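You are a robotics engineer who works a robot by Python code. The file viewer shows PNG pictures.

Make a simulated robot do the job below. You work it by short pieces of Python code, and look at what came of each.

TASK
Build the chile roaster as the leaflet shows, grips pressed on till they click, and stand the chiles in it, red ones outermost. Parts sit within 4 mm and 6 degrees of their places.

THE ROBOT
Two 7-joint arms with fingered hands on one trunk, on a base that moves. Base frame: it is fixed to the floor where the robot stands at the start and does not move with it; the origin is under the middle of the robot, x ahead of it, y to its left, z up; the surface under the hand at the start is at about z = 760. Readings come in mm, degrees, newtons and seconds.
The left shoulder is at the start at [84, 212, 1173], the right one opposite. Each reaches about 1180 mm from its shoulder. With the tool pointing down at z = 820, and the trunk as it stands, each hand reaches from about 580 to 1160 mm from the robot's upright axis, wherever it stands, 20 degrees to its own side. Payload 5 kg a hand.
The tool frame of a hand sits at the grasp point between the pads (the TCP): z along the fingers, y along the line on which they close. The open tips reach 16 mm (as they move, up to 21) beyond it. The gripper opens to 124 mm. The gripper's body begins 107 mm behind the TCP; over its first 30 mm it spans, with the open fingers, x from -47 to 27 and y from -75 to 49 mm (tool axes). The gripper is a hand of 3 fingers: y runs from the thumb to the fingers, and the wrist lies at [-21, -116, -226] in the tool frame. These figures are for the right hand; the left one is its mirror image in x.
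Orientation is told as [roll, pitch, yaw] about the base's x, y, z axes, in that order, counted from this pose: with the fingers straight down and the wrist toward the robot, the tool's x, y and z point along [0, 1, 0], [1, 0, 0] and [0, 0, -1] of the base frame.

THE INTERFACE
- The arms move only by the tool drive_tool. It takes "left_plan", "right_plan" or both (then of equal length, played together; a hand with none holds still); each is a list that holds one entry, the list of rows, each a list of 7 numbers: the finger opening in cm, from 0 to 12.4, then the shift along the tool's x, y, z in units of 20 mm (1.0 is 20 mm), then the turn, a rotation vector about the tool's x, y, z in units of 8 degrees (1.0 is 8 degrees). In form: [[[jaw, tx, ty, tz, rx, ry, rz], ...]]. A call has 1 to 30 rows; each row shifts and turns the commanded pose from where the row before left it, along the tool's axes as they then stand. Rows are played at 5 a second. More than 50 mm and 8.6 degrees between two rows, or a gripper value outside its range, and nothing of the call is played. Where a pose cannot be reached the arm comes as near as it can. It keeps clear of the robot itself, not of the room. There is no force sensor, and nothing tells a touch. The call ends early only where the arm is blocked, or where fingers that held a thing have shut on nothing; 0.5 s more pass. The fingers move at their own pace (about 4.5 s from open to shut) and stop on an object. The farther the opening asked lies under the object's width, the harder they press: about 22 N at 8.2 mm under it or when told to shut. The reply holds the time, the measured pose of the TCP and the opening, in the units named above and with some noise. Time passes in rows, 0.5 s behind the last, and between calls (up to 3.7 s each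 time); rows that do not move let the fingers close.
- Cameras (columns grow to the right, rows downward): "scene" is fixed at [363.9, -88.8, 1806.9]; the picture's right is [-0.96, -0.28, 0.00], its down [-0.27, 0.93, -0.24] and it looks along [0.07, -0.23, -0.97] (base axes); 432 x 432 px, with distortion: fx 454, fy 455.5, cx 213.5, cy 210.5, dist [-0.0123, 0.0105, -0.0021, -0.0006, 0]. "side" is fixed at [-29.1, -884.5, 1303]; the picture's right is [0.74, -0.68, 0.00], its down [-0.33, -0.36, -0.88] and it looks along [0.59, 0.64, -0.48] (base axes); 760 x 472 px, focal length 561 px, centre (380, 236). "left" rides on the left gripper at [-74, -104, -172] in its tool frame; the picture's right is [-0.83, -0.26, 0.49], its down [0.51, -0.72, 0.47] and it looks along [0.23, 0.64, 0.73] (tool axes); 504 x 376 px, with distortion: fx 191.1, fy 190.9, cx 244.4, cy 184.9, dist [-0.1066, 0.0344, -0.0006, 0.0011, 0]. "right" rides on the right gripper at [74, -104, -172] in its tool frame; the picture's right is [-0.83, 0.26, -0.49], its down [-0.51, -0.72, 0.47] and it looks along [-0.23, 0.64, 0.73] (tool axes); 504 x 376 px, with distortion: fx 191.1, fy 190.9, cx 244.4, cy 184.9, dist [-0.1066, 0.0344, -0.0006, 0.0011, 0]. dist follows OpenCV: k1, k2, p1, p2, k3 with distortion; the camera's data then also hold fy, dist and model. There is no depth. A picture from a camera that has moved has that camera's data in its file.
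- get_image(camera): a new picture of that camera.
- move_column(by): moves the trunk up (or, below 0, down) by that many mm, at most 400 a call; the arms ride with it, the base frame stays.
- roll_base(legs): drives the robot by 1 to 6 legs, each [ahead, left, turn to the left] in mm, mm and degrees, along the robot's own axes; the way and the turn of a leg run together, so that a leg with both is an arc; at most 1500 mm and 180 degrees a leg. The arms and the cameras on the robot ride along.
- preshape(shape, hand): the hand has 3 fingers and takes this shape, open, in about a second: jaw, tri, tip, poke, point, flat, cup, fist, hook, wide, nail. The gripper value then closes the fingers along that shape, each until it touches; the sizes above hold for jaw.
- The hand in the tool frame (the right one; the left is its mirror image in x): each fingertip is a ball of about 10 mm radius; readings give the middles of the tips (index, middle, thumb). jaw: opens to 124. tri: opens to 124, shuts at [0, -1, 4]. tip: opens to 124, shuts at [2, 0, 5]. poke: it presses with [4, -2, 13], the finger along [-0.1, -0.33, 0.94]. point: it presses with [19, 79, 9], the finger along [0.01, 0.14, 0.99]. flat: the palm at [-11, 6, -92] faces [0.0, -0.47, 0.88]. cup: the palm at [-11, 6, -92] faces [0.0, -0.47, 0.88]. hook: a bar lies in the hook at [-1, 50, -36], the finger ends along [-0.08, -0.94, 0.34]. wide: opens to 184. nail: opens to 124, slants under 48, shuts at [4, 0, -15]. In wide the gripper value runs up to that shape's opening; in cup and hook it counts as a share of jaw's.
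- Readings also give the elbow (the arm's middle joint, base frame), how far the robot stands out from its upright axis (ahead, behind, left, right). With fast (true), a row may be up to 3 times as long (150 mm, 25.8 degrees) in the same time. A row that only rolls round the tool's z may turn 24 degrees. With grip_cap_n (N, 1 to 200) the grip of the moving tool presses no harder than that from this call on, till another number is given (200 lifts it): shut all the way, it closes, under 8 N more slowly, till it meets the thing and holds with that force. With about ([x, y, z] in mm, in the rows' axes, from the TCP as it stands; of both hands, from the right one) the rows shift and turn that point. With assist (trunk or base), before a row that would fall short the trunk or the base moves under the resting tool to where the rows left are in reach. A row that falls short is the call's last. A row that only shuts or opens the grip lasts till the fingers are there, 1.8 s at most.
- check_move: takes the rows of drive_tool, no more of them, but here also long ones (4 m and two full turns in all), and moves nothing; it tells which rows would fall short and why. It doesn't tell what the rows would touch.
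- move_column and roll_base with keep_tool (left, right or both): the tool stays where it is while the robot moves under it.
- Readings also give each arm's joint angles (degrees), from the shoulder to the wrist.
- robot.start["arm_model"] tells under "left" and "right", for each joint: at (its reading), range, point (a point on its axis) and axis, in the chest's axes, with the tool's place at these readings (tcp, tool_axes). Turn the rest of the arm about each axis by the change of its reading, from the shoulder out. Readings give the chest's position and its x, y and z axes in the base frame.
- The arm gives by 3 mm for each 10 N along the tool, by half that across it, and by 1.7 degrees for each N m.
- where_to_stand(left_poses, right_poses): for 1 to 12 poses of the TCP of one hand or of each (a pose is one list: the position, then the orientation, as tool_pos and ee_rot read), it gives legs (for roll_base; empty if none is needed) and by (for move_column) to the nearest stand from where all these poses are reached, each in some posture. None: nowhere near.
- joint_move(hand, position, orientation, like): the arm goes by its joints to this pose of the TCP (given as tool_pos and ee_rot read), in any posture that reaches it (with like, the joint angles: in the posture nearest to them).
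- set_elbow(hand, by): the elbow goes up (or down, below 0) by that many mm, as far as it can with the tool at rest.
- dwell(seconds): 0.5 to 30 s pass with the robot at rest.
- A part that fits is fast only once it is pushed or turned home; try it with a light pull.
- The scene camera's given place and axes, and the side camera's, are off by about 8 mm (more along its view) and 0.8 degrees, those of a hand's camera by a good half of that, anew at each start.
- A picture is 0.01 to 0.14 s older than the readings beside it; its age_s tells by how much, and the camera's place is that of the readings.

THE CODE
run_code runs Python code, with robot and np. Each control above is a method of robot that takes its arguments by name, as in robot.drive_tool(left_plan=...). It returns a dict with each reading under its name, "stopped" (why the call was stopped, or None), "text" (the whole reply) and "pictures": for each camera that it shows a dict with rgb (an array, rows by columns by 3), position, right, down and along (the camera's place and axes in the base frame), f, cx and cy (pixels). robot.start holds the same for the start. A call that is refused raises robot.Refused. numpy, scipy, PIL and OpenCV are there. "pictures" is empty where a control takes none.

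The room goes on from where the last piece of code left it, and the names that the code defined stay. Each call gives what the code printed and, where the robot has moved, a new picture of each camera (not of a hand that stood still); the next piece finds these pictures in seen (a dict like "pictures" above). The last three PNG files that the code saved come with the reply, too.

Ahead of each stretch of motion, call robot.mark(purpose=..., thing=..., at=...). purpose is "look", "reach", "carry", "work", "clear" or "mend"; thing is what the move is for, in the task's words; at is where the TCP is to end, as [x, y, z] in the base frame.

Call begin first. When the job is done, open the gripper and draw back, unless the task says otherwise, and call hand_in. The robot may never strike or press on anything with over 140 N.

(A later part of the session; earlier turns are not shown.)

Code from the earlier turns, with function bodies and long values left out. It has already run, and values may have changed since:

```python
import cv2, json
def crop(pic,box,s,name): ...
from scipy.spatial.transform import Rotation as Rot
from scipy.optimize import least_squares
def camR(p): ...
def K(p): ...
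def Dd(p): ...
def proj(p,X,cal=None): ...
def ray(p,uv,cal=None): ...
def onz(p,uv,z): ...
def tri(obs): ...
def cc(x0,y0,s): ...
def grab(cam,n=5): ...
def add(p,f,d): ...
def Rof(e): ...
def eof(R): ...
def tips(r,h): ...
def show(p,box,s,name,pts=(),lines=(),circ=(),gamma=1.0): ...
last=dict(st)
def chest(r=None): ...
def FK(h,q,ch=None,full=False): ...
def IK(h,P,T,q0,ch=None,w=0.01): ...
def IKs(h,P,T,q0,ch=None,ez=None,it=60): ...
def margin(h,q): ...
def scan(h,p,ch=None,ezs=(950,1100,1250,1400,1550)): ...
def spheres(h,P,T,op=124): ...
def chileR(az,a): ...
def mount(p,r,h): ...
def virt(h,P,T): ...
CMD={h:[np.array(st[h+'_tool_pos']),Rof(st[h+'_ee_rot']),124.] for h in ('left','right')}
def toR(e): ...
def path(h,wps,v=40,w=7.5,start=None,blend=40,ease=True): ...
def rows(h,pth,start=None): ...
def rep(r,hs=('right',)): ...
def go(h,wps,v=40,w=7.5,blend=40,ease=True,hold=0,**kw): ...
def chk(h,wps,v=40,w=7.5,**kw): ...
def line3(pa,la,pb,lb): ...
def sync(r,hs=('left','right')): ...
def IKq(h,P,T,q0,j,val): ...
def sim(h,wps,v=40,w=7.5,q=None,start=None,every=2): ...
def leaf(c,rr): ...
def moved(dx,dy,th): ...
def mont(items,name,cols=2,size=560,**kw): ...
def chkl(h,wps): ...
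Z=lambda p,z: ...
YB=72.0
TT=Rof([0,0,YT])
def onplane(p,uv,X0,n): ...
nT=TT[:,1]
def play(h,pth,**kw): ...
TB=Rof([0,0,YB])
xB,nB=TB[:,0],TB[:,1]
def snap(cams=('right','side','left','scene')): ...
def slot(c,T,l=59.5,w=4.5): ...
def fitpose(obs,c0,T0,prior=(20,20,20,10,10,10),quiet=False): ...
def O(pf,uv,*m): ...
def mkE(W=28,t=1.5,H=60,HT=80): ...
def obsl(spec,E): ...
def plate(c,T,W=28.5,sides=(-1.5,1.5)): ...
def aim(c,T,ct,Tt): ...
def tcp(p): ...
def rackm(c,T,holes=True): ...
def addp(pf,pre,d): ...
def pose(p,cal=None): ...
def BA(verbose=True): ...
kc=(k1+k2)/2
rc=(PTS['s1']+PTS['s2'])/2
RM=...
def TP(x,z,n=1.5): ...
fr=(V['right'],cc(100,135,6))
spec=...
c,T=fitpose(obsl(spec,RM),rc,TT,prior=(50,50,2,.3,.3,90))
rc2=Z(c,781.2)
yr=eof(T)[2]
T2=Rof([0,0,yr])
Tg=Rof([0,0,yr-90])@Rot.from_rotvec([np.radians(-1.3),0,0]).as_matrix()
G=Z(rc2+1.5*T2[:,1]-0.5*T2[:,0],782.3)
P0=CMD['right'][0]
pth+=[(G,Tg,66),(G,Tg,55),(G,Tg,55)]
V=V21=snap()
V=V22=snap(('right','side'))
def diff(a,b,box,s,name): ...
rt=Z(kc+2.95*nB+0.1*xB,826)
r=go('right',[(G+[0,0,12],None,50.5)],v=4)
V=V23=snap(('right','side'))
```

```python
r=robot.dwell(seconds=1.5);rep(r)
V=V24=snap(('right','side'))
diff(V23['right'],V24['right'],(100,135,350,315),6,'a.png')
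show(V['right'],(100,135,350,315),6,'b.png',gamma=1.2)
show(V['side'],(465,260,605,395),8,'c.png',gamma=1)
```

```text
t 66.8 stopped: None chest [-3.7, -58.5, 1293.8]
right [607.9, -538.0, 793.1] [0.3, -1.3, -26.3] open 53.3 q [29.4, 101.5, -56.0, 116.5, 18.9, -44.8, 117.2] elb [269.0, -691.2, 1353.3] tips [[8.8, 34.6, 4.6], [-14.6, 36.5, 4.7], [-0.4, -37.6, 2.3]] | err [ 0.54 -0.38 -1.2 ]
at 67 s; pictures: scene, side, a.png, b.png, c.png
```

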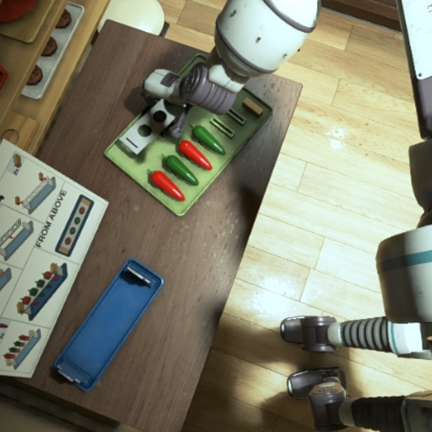

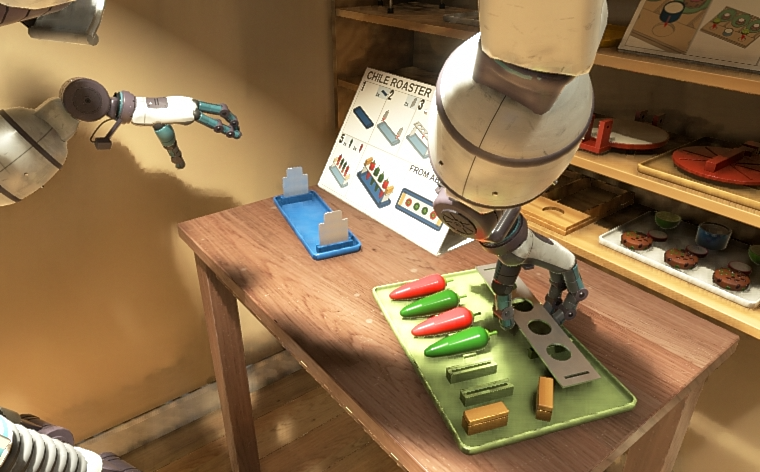

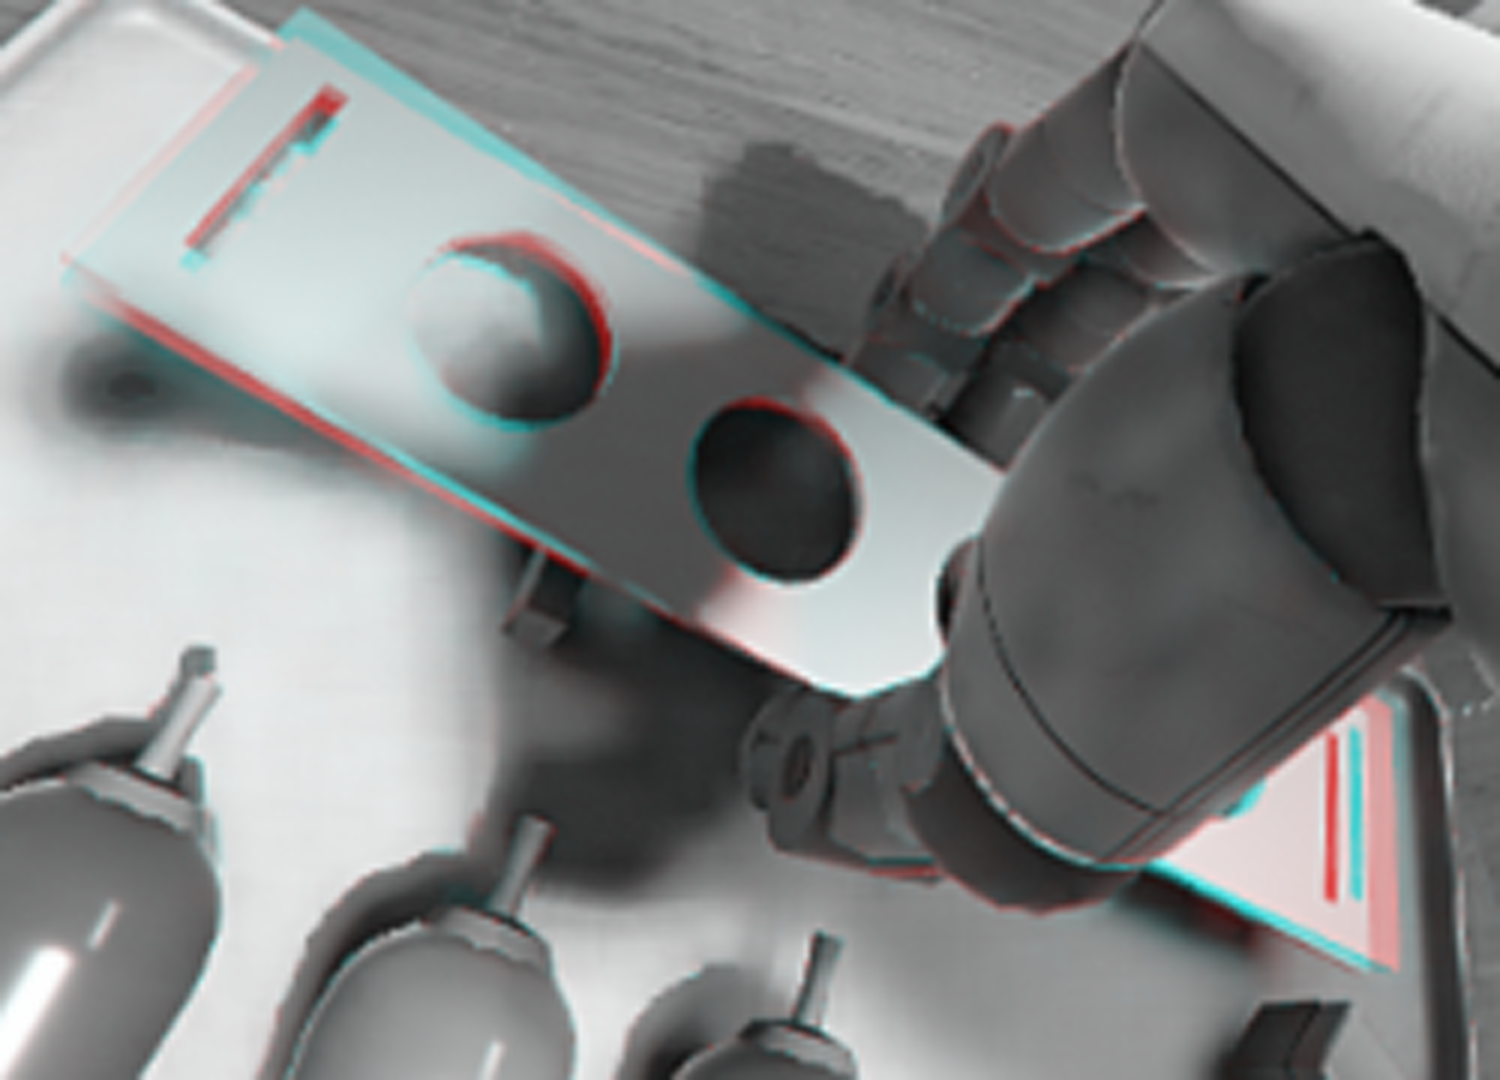

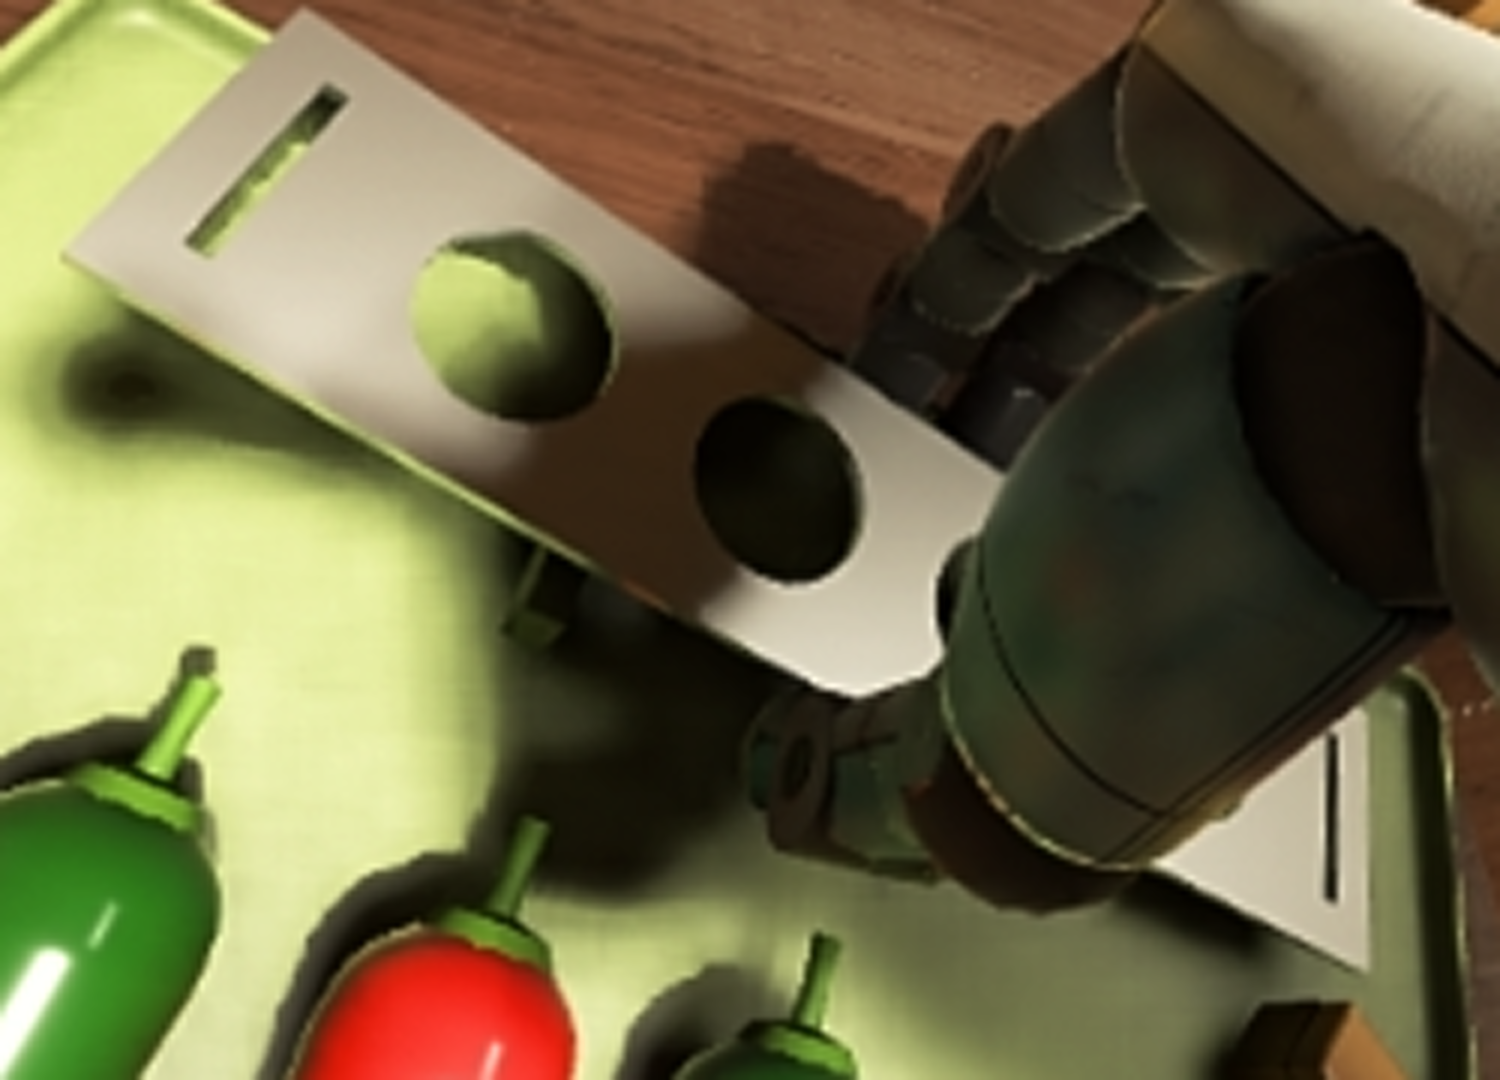

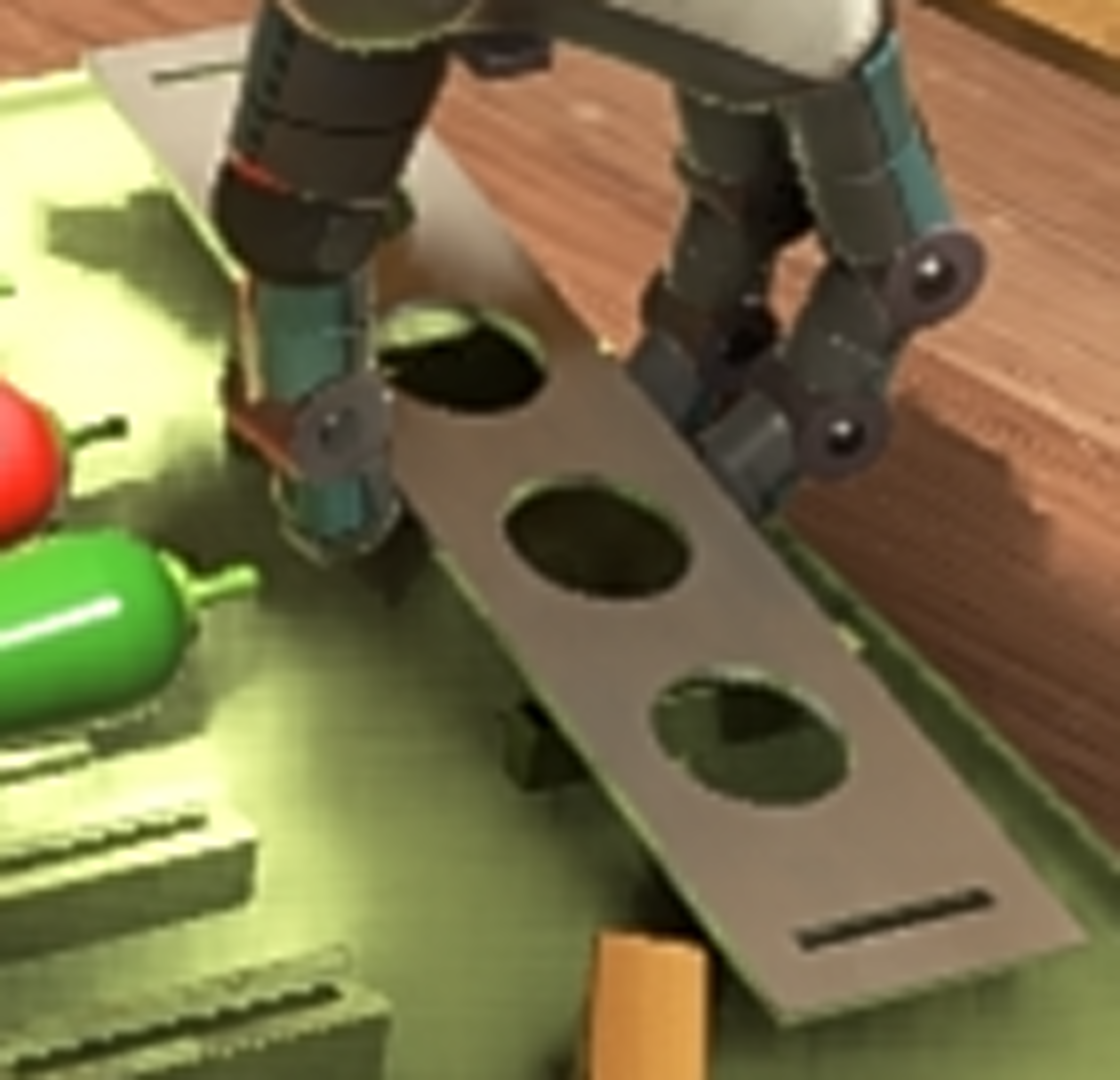

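```python
from scipy.ndimage import map_coordinates, gaussian_filter
def rack_samples():
    S=[]
    for y in np.linspace(-131,131,60): S.append(([-29,y,0],[0,1,0]));S.append(([29,y,0],[0,1,0]))
    for x in np.linspace(-26,26,14): S.append(([x,135,0],[1,0,0]));S.append(([x,-135,0],[1,0,0]))
    for s in (-78,-26,26,78):
        for a in np.linspace(0,2*np.pi,28,endpoint=False): S.append(([17.4*np.sin(a),s+17.4*np.cos(a),0],[np.cos(a),-np.sin(a),0]))
    for x in np.linspace(-16,16,10): S.append(([x,124.2,0],[1,0,0]));S.append(([x,119.8,0],[1,0,0]))
    return np.array([s[0] for s in S],float),np.array([s[1] for s in S],float)
RS_=rack_samples()
def edgefit(pics,c,T,S=RS_,masks=None,rng_=(3,2,1.2,1.2),prior=(20,20,20,10,10,10),thr=6):
    c0,T0=c.copy(),T.copy();x=np.zeros(6)
    ims=[gaussian_filter(255*(p['rgb']/255.)**.8,(.5,.5,0)) for p in pics]
    un=lambda x:(c0+T0@x[:3],T0@cv2.Rodrigues(np.radians(x[3:]))[0])
    for R_ in rng_:
        c,T=un(x);M=[]
        for j,(p,im) in enumerate(zip(pics,ims)):
            X=c+S[0]@T.T;u=proj(p,X);d=proj(p,X+.5*S[1]@T.T)-u;d/=np.linalg.norm(d,axis=1)[:,None];n=np.stack([-d[:,1],d[:,0]],1)
            ts=np.arange(-R_-.5,R_+.501,.1);Q=u[:,None]+ts[None,:,None]*n[:,None]
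            v=np.stack([map_coordinates(im[...,k],[Q[...,1],Q[...,0]],order=3,mode='nearest') for k in range(3)],2)
            g=np.linalg.norm(v[:,10:]-v[:,:-10],axis=2);i=g.argmax(1);ok=(g.max(1)>thr)&(i>0)&(i<g.shape[1]-1)
            if masks and masks[j] is not None:
                for poly in masks[j]: ok&=np.array([cv2.pointPolygonTest(np.array(poly,np.float32),(float(a),float(b)),False)<0 for a,b in u])
            M.append((p,ok,(u+ts[i+5][:,None]*n)[ok],n[ok]))
        def res(x):
            c,T=un(x);return np.concatenate([((proj(p,c+S[0][ok]@T.T)-q)*n).sum(1)/.5 for p,ok,q,n in M]+[x/prior])
        s=least_squares(res,x,loss='cauchy',f_scale=1);x=s.x
    print('n',[int(m[1].sum()) for m in M],'med res',np.median(np.abs(s.fun[:-6])).round(2)*.5)
    return un(x)
thumbmask=[[(220,250),(243,248),(253,243),(255,222),(265,208),(298,178),(330,170),(350,238),(290,283),(265,290),(220,278)]]
def inhand(W,c,T):
    P,R=tcp(W['right']);return R.T@(c-P),R.T@T
HS={}
for nm,W,dz,pit in (('21',V21,0,0),('22',V22,0,0),('23',V23,10.5,-1.5),('24',V24,10.5,-4)):
    c,T=edgefit([W['right']],rc2+[0,0,dz],T2@Rot.from_rotvec(np.radians([pit,0,-pit*.3])).as_matrix(),masks=[thumbmask])
    HS[nm]=(c,T);P,R=tcp(W['right'])
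    print(nm,T2.T@(c-rc2),np.degrees(Rot.from_matrix(T2.T@T).as_rotvec()),'edge pts in tool: idx',R.T@(c+T@[-29,9.5,1.5]-P),'mid',R.T@(c+T@[-29,-13.5,1.5]-P),'thumb',R.T@(c+T@[29,1.5,1.5]-P))
def rackm(c,T,holes=True):
    L=slot(c,T,58,270)+slot(c+122*T[:,1],T,38,4.4)+slot(c-122*T[:,1],T,38,4.4)
    if holes: L+=[[c+T[:,1]*(s+17.4*np.cos(a))+T[:,0]*17.4*np.sin(a) for a in np.linspace(0,2*np.pi,25)] for s in (-78,-26,26,78)]
    return L
show(V['right'],(100,135,350,315),6,'b.png',gamma=1,lines=rackm(c,T))
show(V['side'],(465,260,605,395),8,'c.png',gamma=1,lines=rackm(c,T))
```

```text
n [157] med res 0.185
21 [-1.82  1.48  0.77] [ 0.27 -0.62 -0.05] edge pts in tool: idx [ 6.42 29.14  2.29] mid [-16.58  29.26   2.  ] thumb [ -1.88 -28.81   1.36]
n [158] med res 0.18
22 [-1.16  1.44  0.2 ] [-0.15 -0.62 -0.03] edge pts in tool: idx [ 6.38 28.72  1.4 ] mid [-16.61  28.83   1.28] thumb [ -1.87 -29.23   0.62]
n [143] med res 0.19
23 [ -2.29  -0.34 -11.7 ] [-1.99 -0.35  0.05] edge pts in tool: idx [ 6.27 28.86  1.73] mid [-16.72  28.89   2.33] thumb [ -1.83 -29.12   0.84]
n [143] med res 0.11
24 [ -2.3   -0.54 -12.03] [-5.19 -0.99 -0.07] edge pts in tool: idx [ 6.28 28.74  0.48] mid [-16.65  28.79   2.37] thumb [ -1.88 -29.24   0.68]
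at 67 s; pictures: b.png, c.png
```

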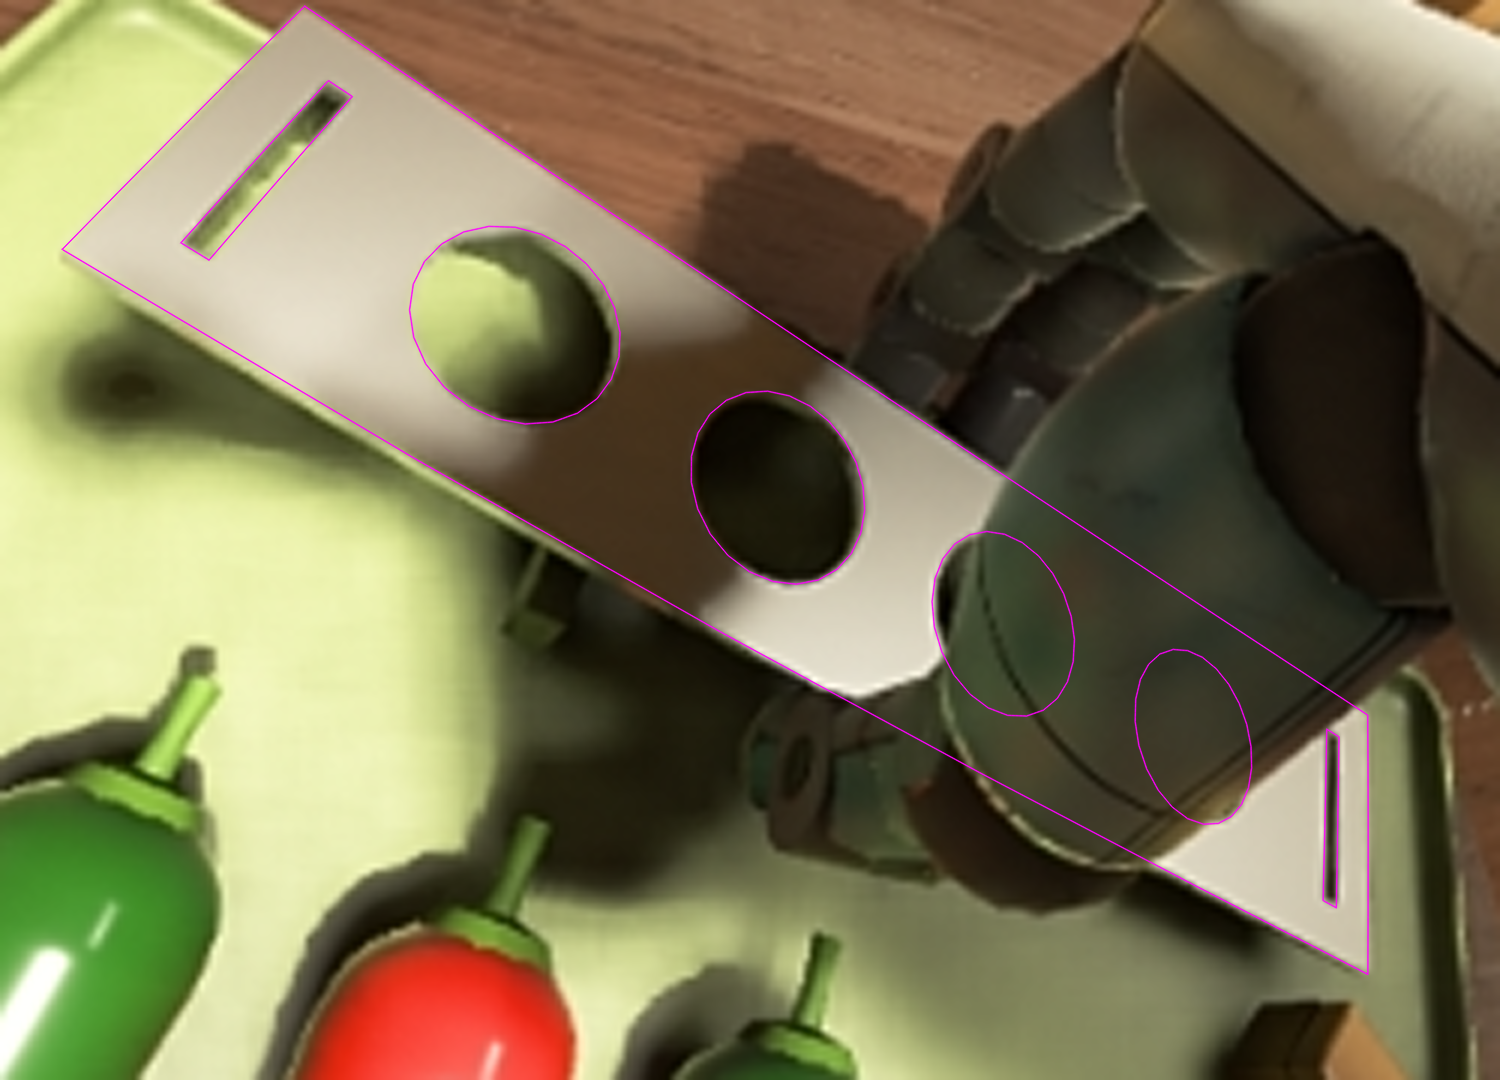

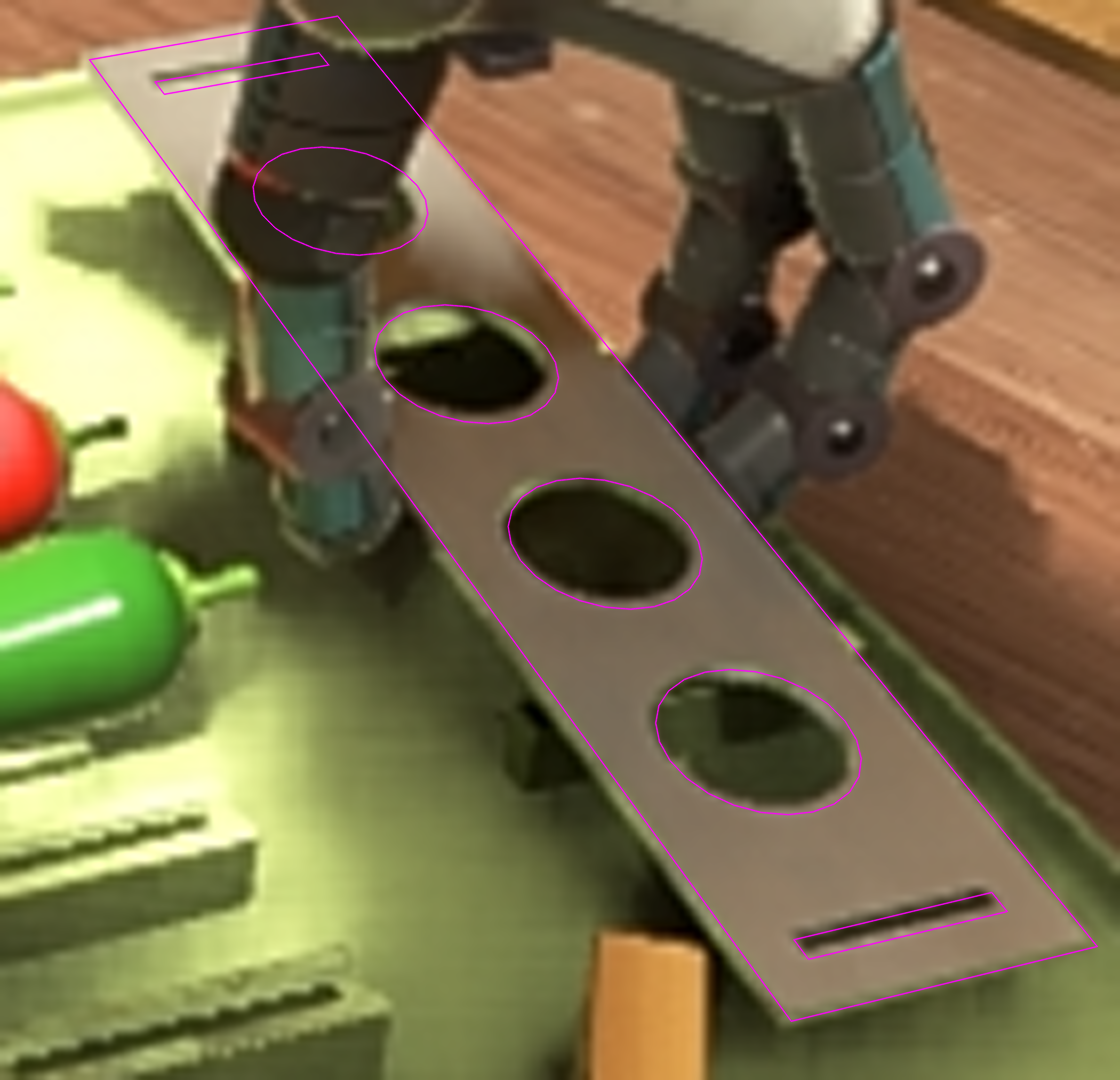

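```python
Tg2=Rof([0,0,yr-90])@Rot.from_rotvec([np.radians(-2.9),0,0]).as_matrix()
G2=G-2.5*T2[:,1]+[0,0,1.0]
robot.mark(purpose='mend',thing='rack of the chile roaster',at=[float(x) for x in G2])
pth=path('right',[(G+[0,0,0.5],None,50.5)],v=5)
pth+=[(G+[0,0,0.5],Tg,59),(G2,Tg2,59)]
r=play('right',pth)
V=V25=snap(('right','side'))
def rackfit(W,c,T,rng_=(5,3,2,1.2,1.2)):
    c,T=edgefit([W['right']],c,T,masks=[thumbmask],rng_=rng_);P,R=tcp(W['right']);cc_=R.T@(c-P)
    print('centre in tool',cc_,'idx',R.T@(c+T@[-29,6.3-cc_[0],1.5]-P),'mid',R.T@(c+T@[-29,-16.7-cc_[0],1.5]-P),'thumb',R.T@(c+T@[29,-1.8-cc_[0],1.5]-P),'world',c,eof(T))
    return c,T
c,T=rackfit(V,rc2-1.5*T2[:,0],T2);print(T2.T@(c-rc2),Tg2.T@(c-np.array(last['right_tool_pos'])))
show(V['right'],(100,135,350,315),6,'b.png',gamma=1,lines=rackm(c,T))
```

```text
t 68.9 stopped: None chest [-4.1, -58.3, 1293.8]
right [607.4, -538.1, 782.7] [0.2, -2.9, -26.3] open 58.2 q [29.4, 100.3, -57.1, 116.1, 15.4, -45.8, 119.4] elb [271.3, -688.3, 1346.3] tips [[8.5, 39.5, 4.8], [-14.8, 39.4, 4.4], [-0.7, -39.1, 4.2]] | err [ 1.14  1.76 -0.6 ]
n [150] med res 0.19
centre in tool [-1.83  0.77  1.22] idx [ 6.55 29.6   4.01] mid [-16.45  29.82   3.75] thumb [ -2.08 -28.27   1.53] world [ 610.26 -541.3   780.39] [-0.53  0.25 64.16]
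[-4.72 -0.53  0.81] [-1.62  3.86  2.51]
at 69 s; pictures: scene, right, side, b.png
```

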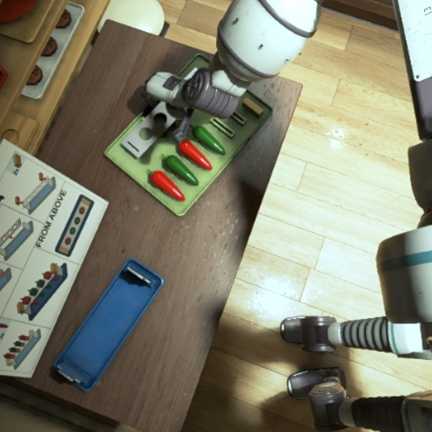

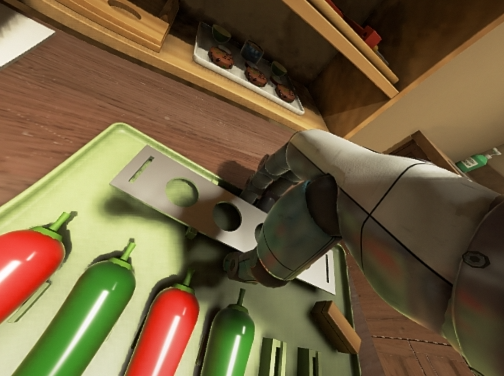

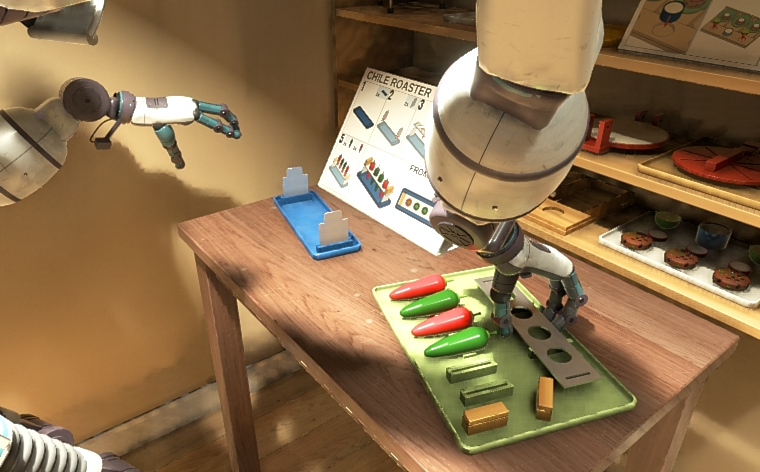

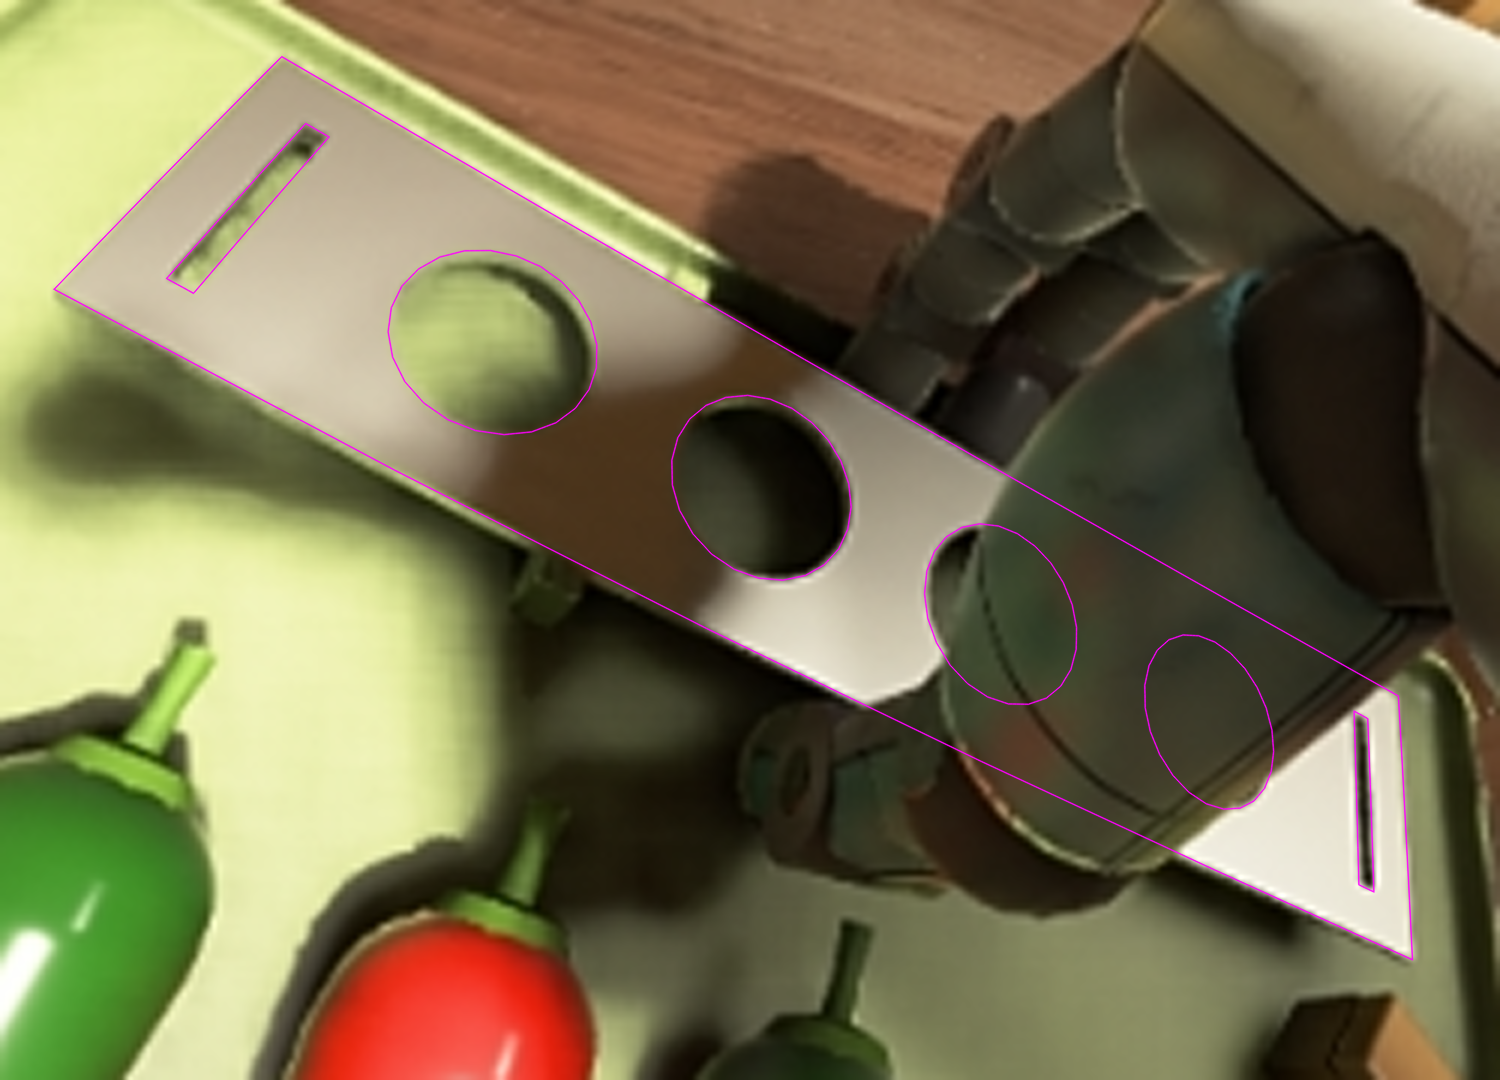

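```python
robot.mark(purpose='carry',thing='rack of the chile roaster',at=[float(x) for x in rt+[0,0,1]])
G3=G2+0.7*Tg2[:,1]
pth=[(G2,Tg2,50.5),(G3,Tg2,50.5),(G3,Tg2,50.5)]+path('right',[(G3+[0,0,14],None,50.5)],v=5,start=(G3,Tg2,50.5))
r=play('right',pth,grip_cap_n=7)
V=V26=snap(('right','side'))
c,T=rackfit(V,c+[0,0,13],T)
r=robot.dwell(seconds=0.8);rep(r)
V=V27=snap(('right','side'))
c,T=rackfit(V,c,T)
diff(V26['right'],V27['right'],(100,135,350,315),6,'a.png')
```

```text
t 70.9 stopped: None chest [-3.8, -58.5, 1293.8]
right [608.6, -541.9, 797.6] [0.2, -2.8, -26.3] open 53.4 q [29.7, 102.0, -56.9, 117.2, 16.4, -45.5, 119.3] elb [268.7, -690.3, 1357.5] tips [[9.3, 37.1, 4.4], [-16.0, 36.9, 4.7], [0.1, -36.9, 3.6]] | err [ 1.71 -1.73  0.26]
n [135] med res 0.195
centre in tool [-1.57  0.37  1.35] idx [ 6.17 29.18  5.21] mid [-16.81  29.19   4.33] thumb [ -1.79 -28.67   0.79] world [ 609.38 -540.93  794.97] [ 1.12  1.8  63.63]
t 71.7 stopped: None chest [-3.7, -58.5, 1293.8]
right [608.6, -541.8, 797.4] [0.2, -2.8, -26.3] open 53.4 q [29.7, 102.0, -56.9, 117.2, 16.4, -45.5, 119.3] elb [268.7, -690.3, 1357.5] tips [[9.3, 37.1, 4.4], [-16.0, 36.9, 4.7], [0.1, -36.9, 3.6]] | err [ 1.71 -1.63  0.06]
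n [140] med res 0.18
centre in tool [-1.52  0.39  1.42] idx [ 6.16 29.2   5.28] mid [-16.82  29.21   4.34] thumb [ -1.79 -28.65   0.86] world [ 609.49 -540.73  794.64] [ 1.13  1.93 63.62]
at 72 s; pictures: scene, right, side, a.png
```

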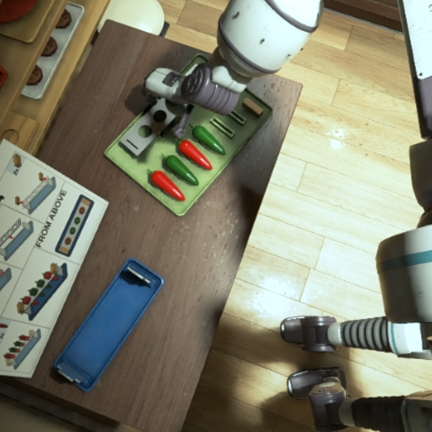

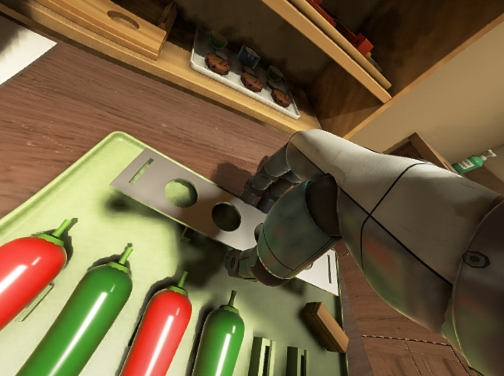

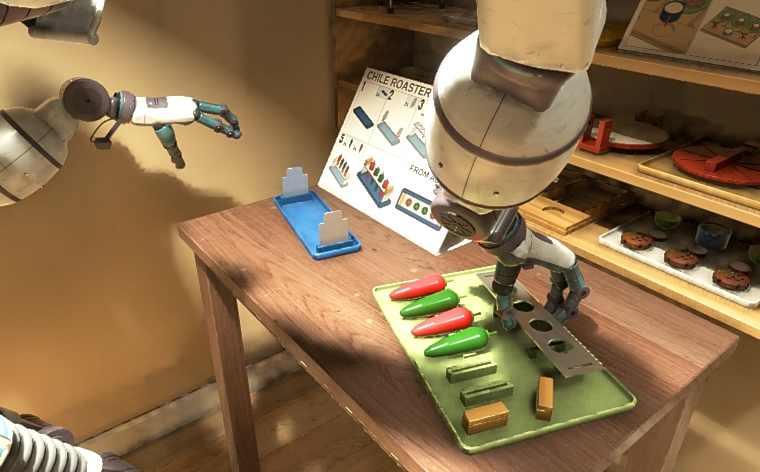

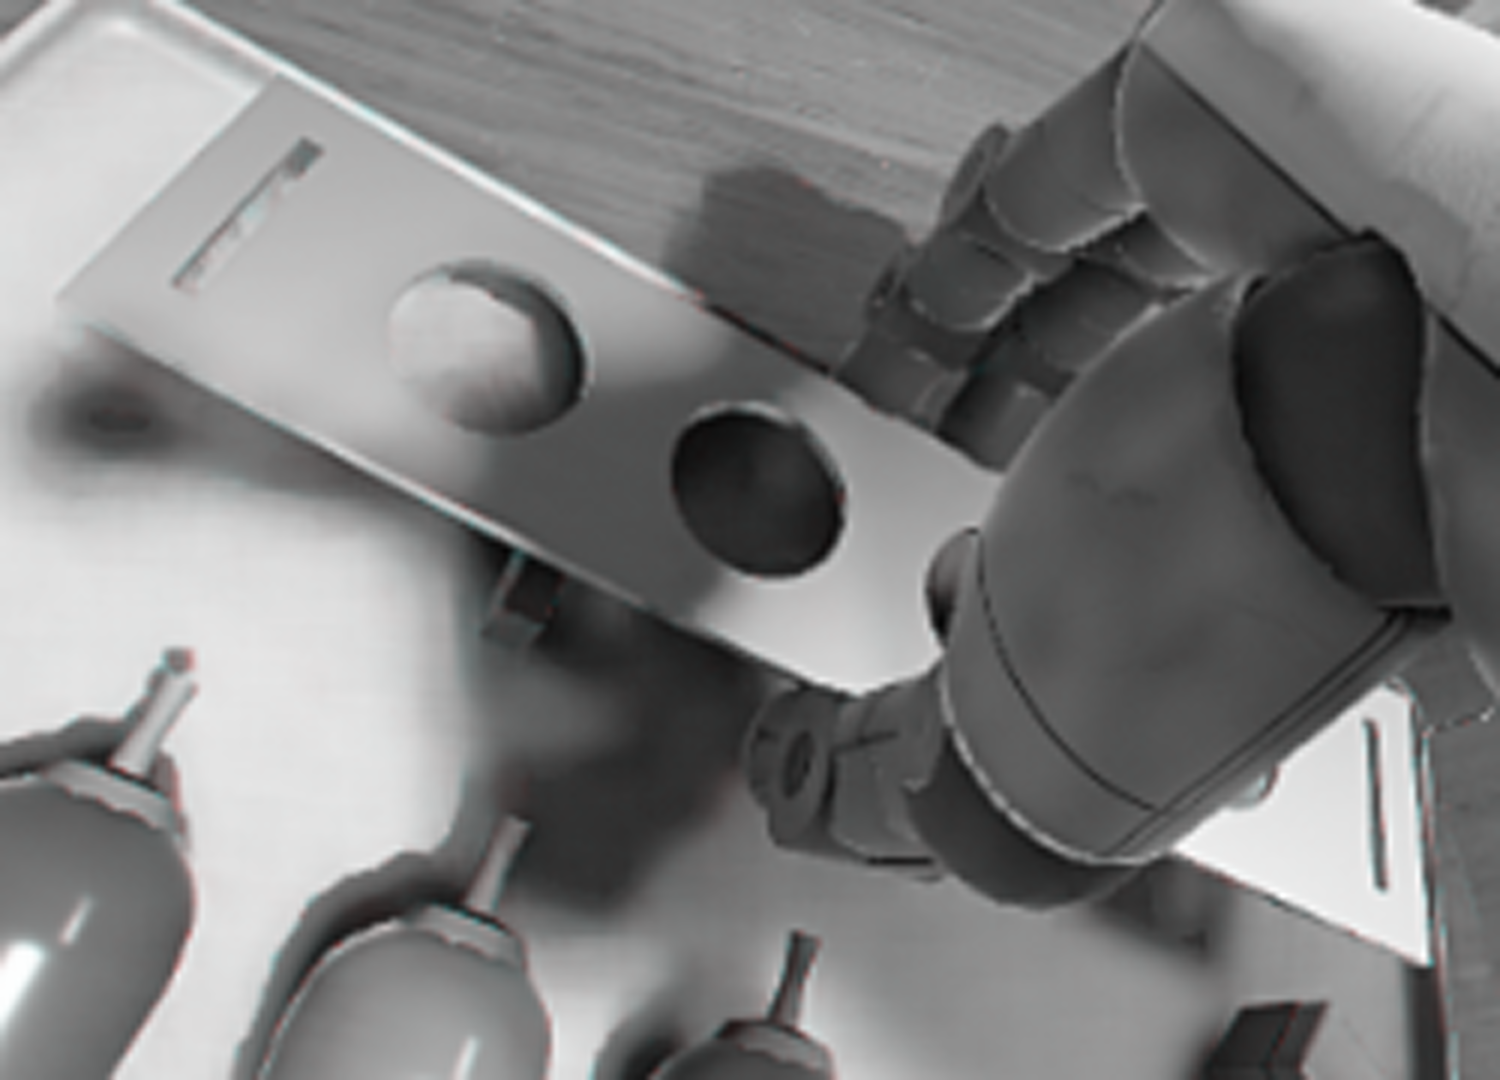

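```python
TBr=Rof([0,0,YB-0.1])
Pn,Tn=aim(c,T,Z(rt,857),TBr);print(Pn,eof(Tn))
P0=CMD['right'][0]
def spath(h,wps,n,start=None,blend=60):
    """smooth start and stop, n rows"""
    fine=[tuple(start or CMD[h])]+path(h,wps,v=2,w=.4,start=start,blend=blend*20,ease=False)
    t=np.arange(1,n+1)-.5;wt=np.minimum(1,np.minimum(t,n-t)/3.);u=np.cumsum(wt)/wt.sum()*(len(fine)-1)
    return [fine[int(round(x))] for x in u]
pth=spath('right',[(Z(P0+20*nT,872),None,50.5),(Z(Pn-35*nB,876),Tn,50.5),(Pn,None,50.5)],21,blend=30)
print(robot.check_move(right_plan=rows('right',pth))['text'])
r=play('right',pth)
V=V28=snap()
c,T=rackfit(V,Z(rt,857),TBr)
print(TB.T@(c-kc),np.degrees(Rot.from_matrix(TB.T@T).as_rotvec()))
Tl=TB@Rot.from_rotvec([np.radians(2.5),0,0]).as_matrix()
tab1=Z(kc-118.9*nB+.3*xB,843.3);tab2=Z(kc+124.8*nB-.1*xB,843.3)
PLs=plate(tab1+80*Tl[:,2],Tl)+plate(tab2+80*Tl[:,2],Tl)
show(V['right'],(100,135,350,315),6,'a.png',gamma=.9,lines=rackm(c,T)+PLs)
_=mont([(V['left'],tab1,36,.9),(V['side'],tab1,26,.9),(V['scene'],tab1,20,.9),(V['left'],tab2,24,.9),(V['side'],tab2,26,.9),(V['scene'],tab2,20,.9)],'b.png',3,520,lines=rackm(c,T)+PLs)
```

```text
[583.29 -23.03 859.62] [  1.93  -4.04 -17.9 ]
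every row is in reach
right fingertips at the last pose, as now bent (base frame): [[622.0, -26.0, 859.0], [614.0, -49.0, 858.0], [549.0, -11.0, 854.0]]
t 76.3 stopped: None chest [-3.9, -58.4, 1294.3]
right [583.8, -22.1, 859.1] [2.0, -4.3, -18.3] open 53.8 q [53.8, 39.6, -52.5, 126.1, 7.3, -110.7, 90.3] elb [396.1, -435.0, 968.3] tips [[7.9, 36.4, 4.8], [-16.0, 36.9, 4.7], [-0.8, -35.7, 2.9]] | err [ 0.51  0.93 -0.52]
n [151] med res 0.185
centre in tool [-2.7  -1.12  0.4 ] idx [ 6.54 27.72  3.15] mid [-16.46  27.94   2.8 ] thumb [ -2.09 -30.16   0.8 ] world [584.67 -23.45 858.21] [-2.23 -1.21 72.48]
[  1.28   2.24 -79.32] [-1.21 -2.22 -0.46]
at 76 s; pictures: scene, right, side, a.png, b.png
```

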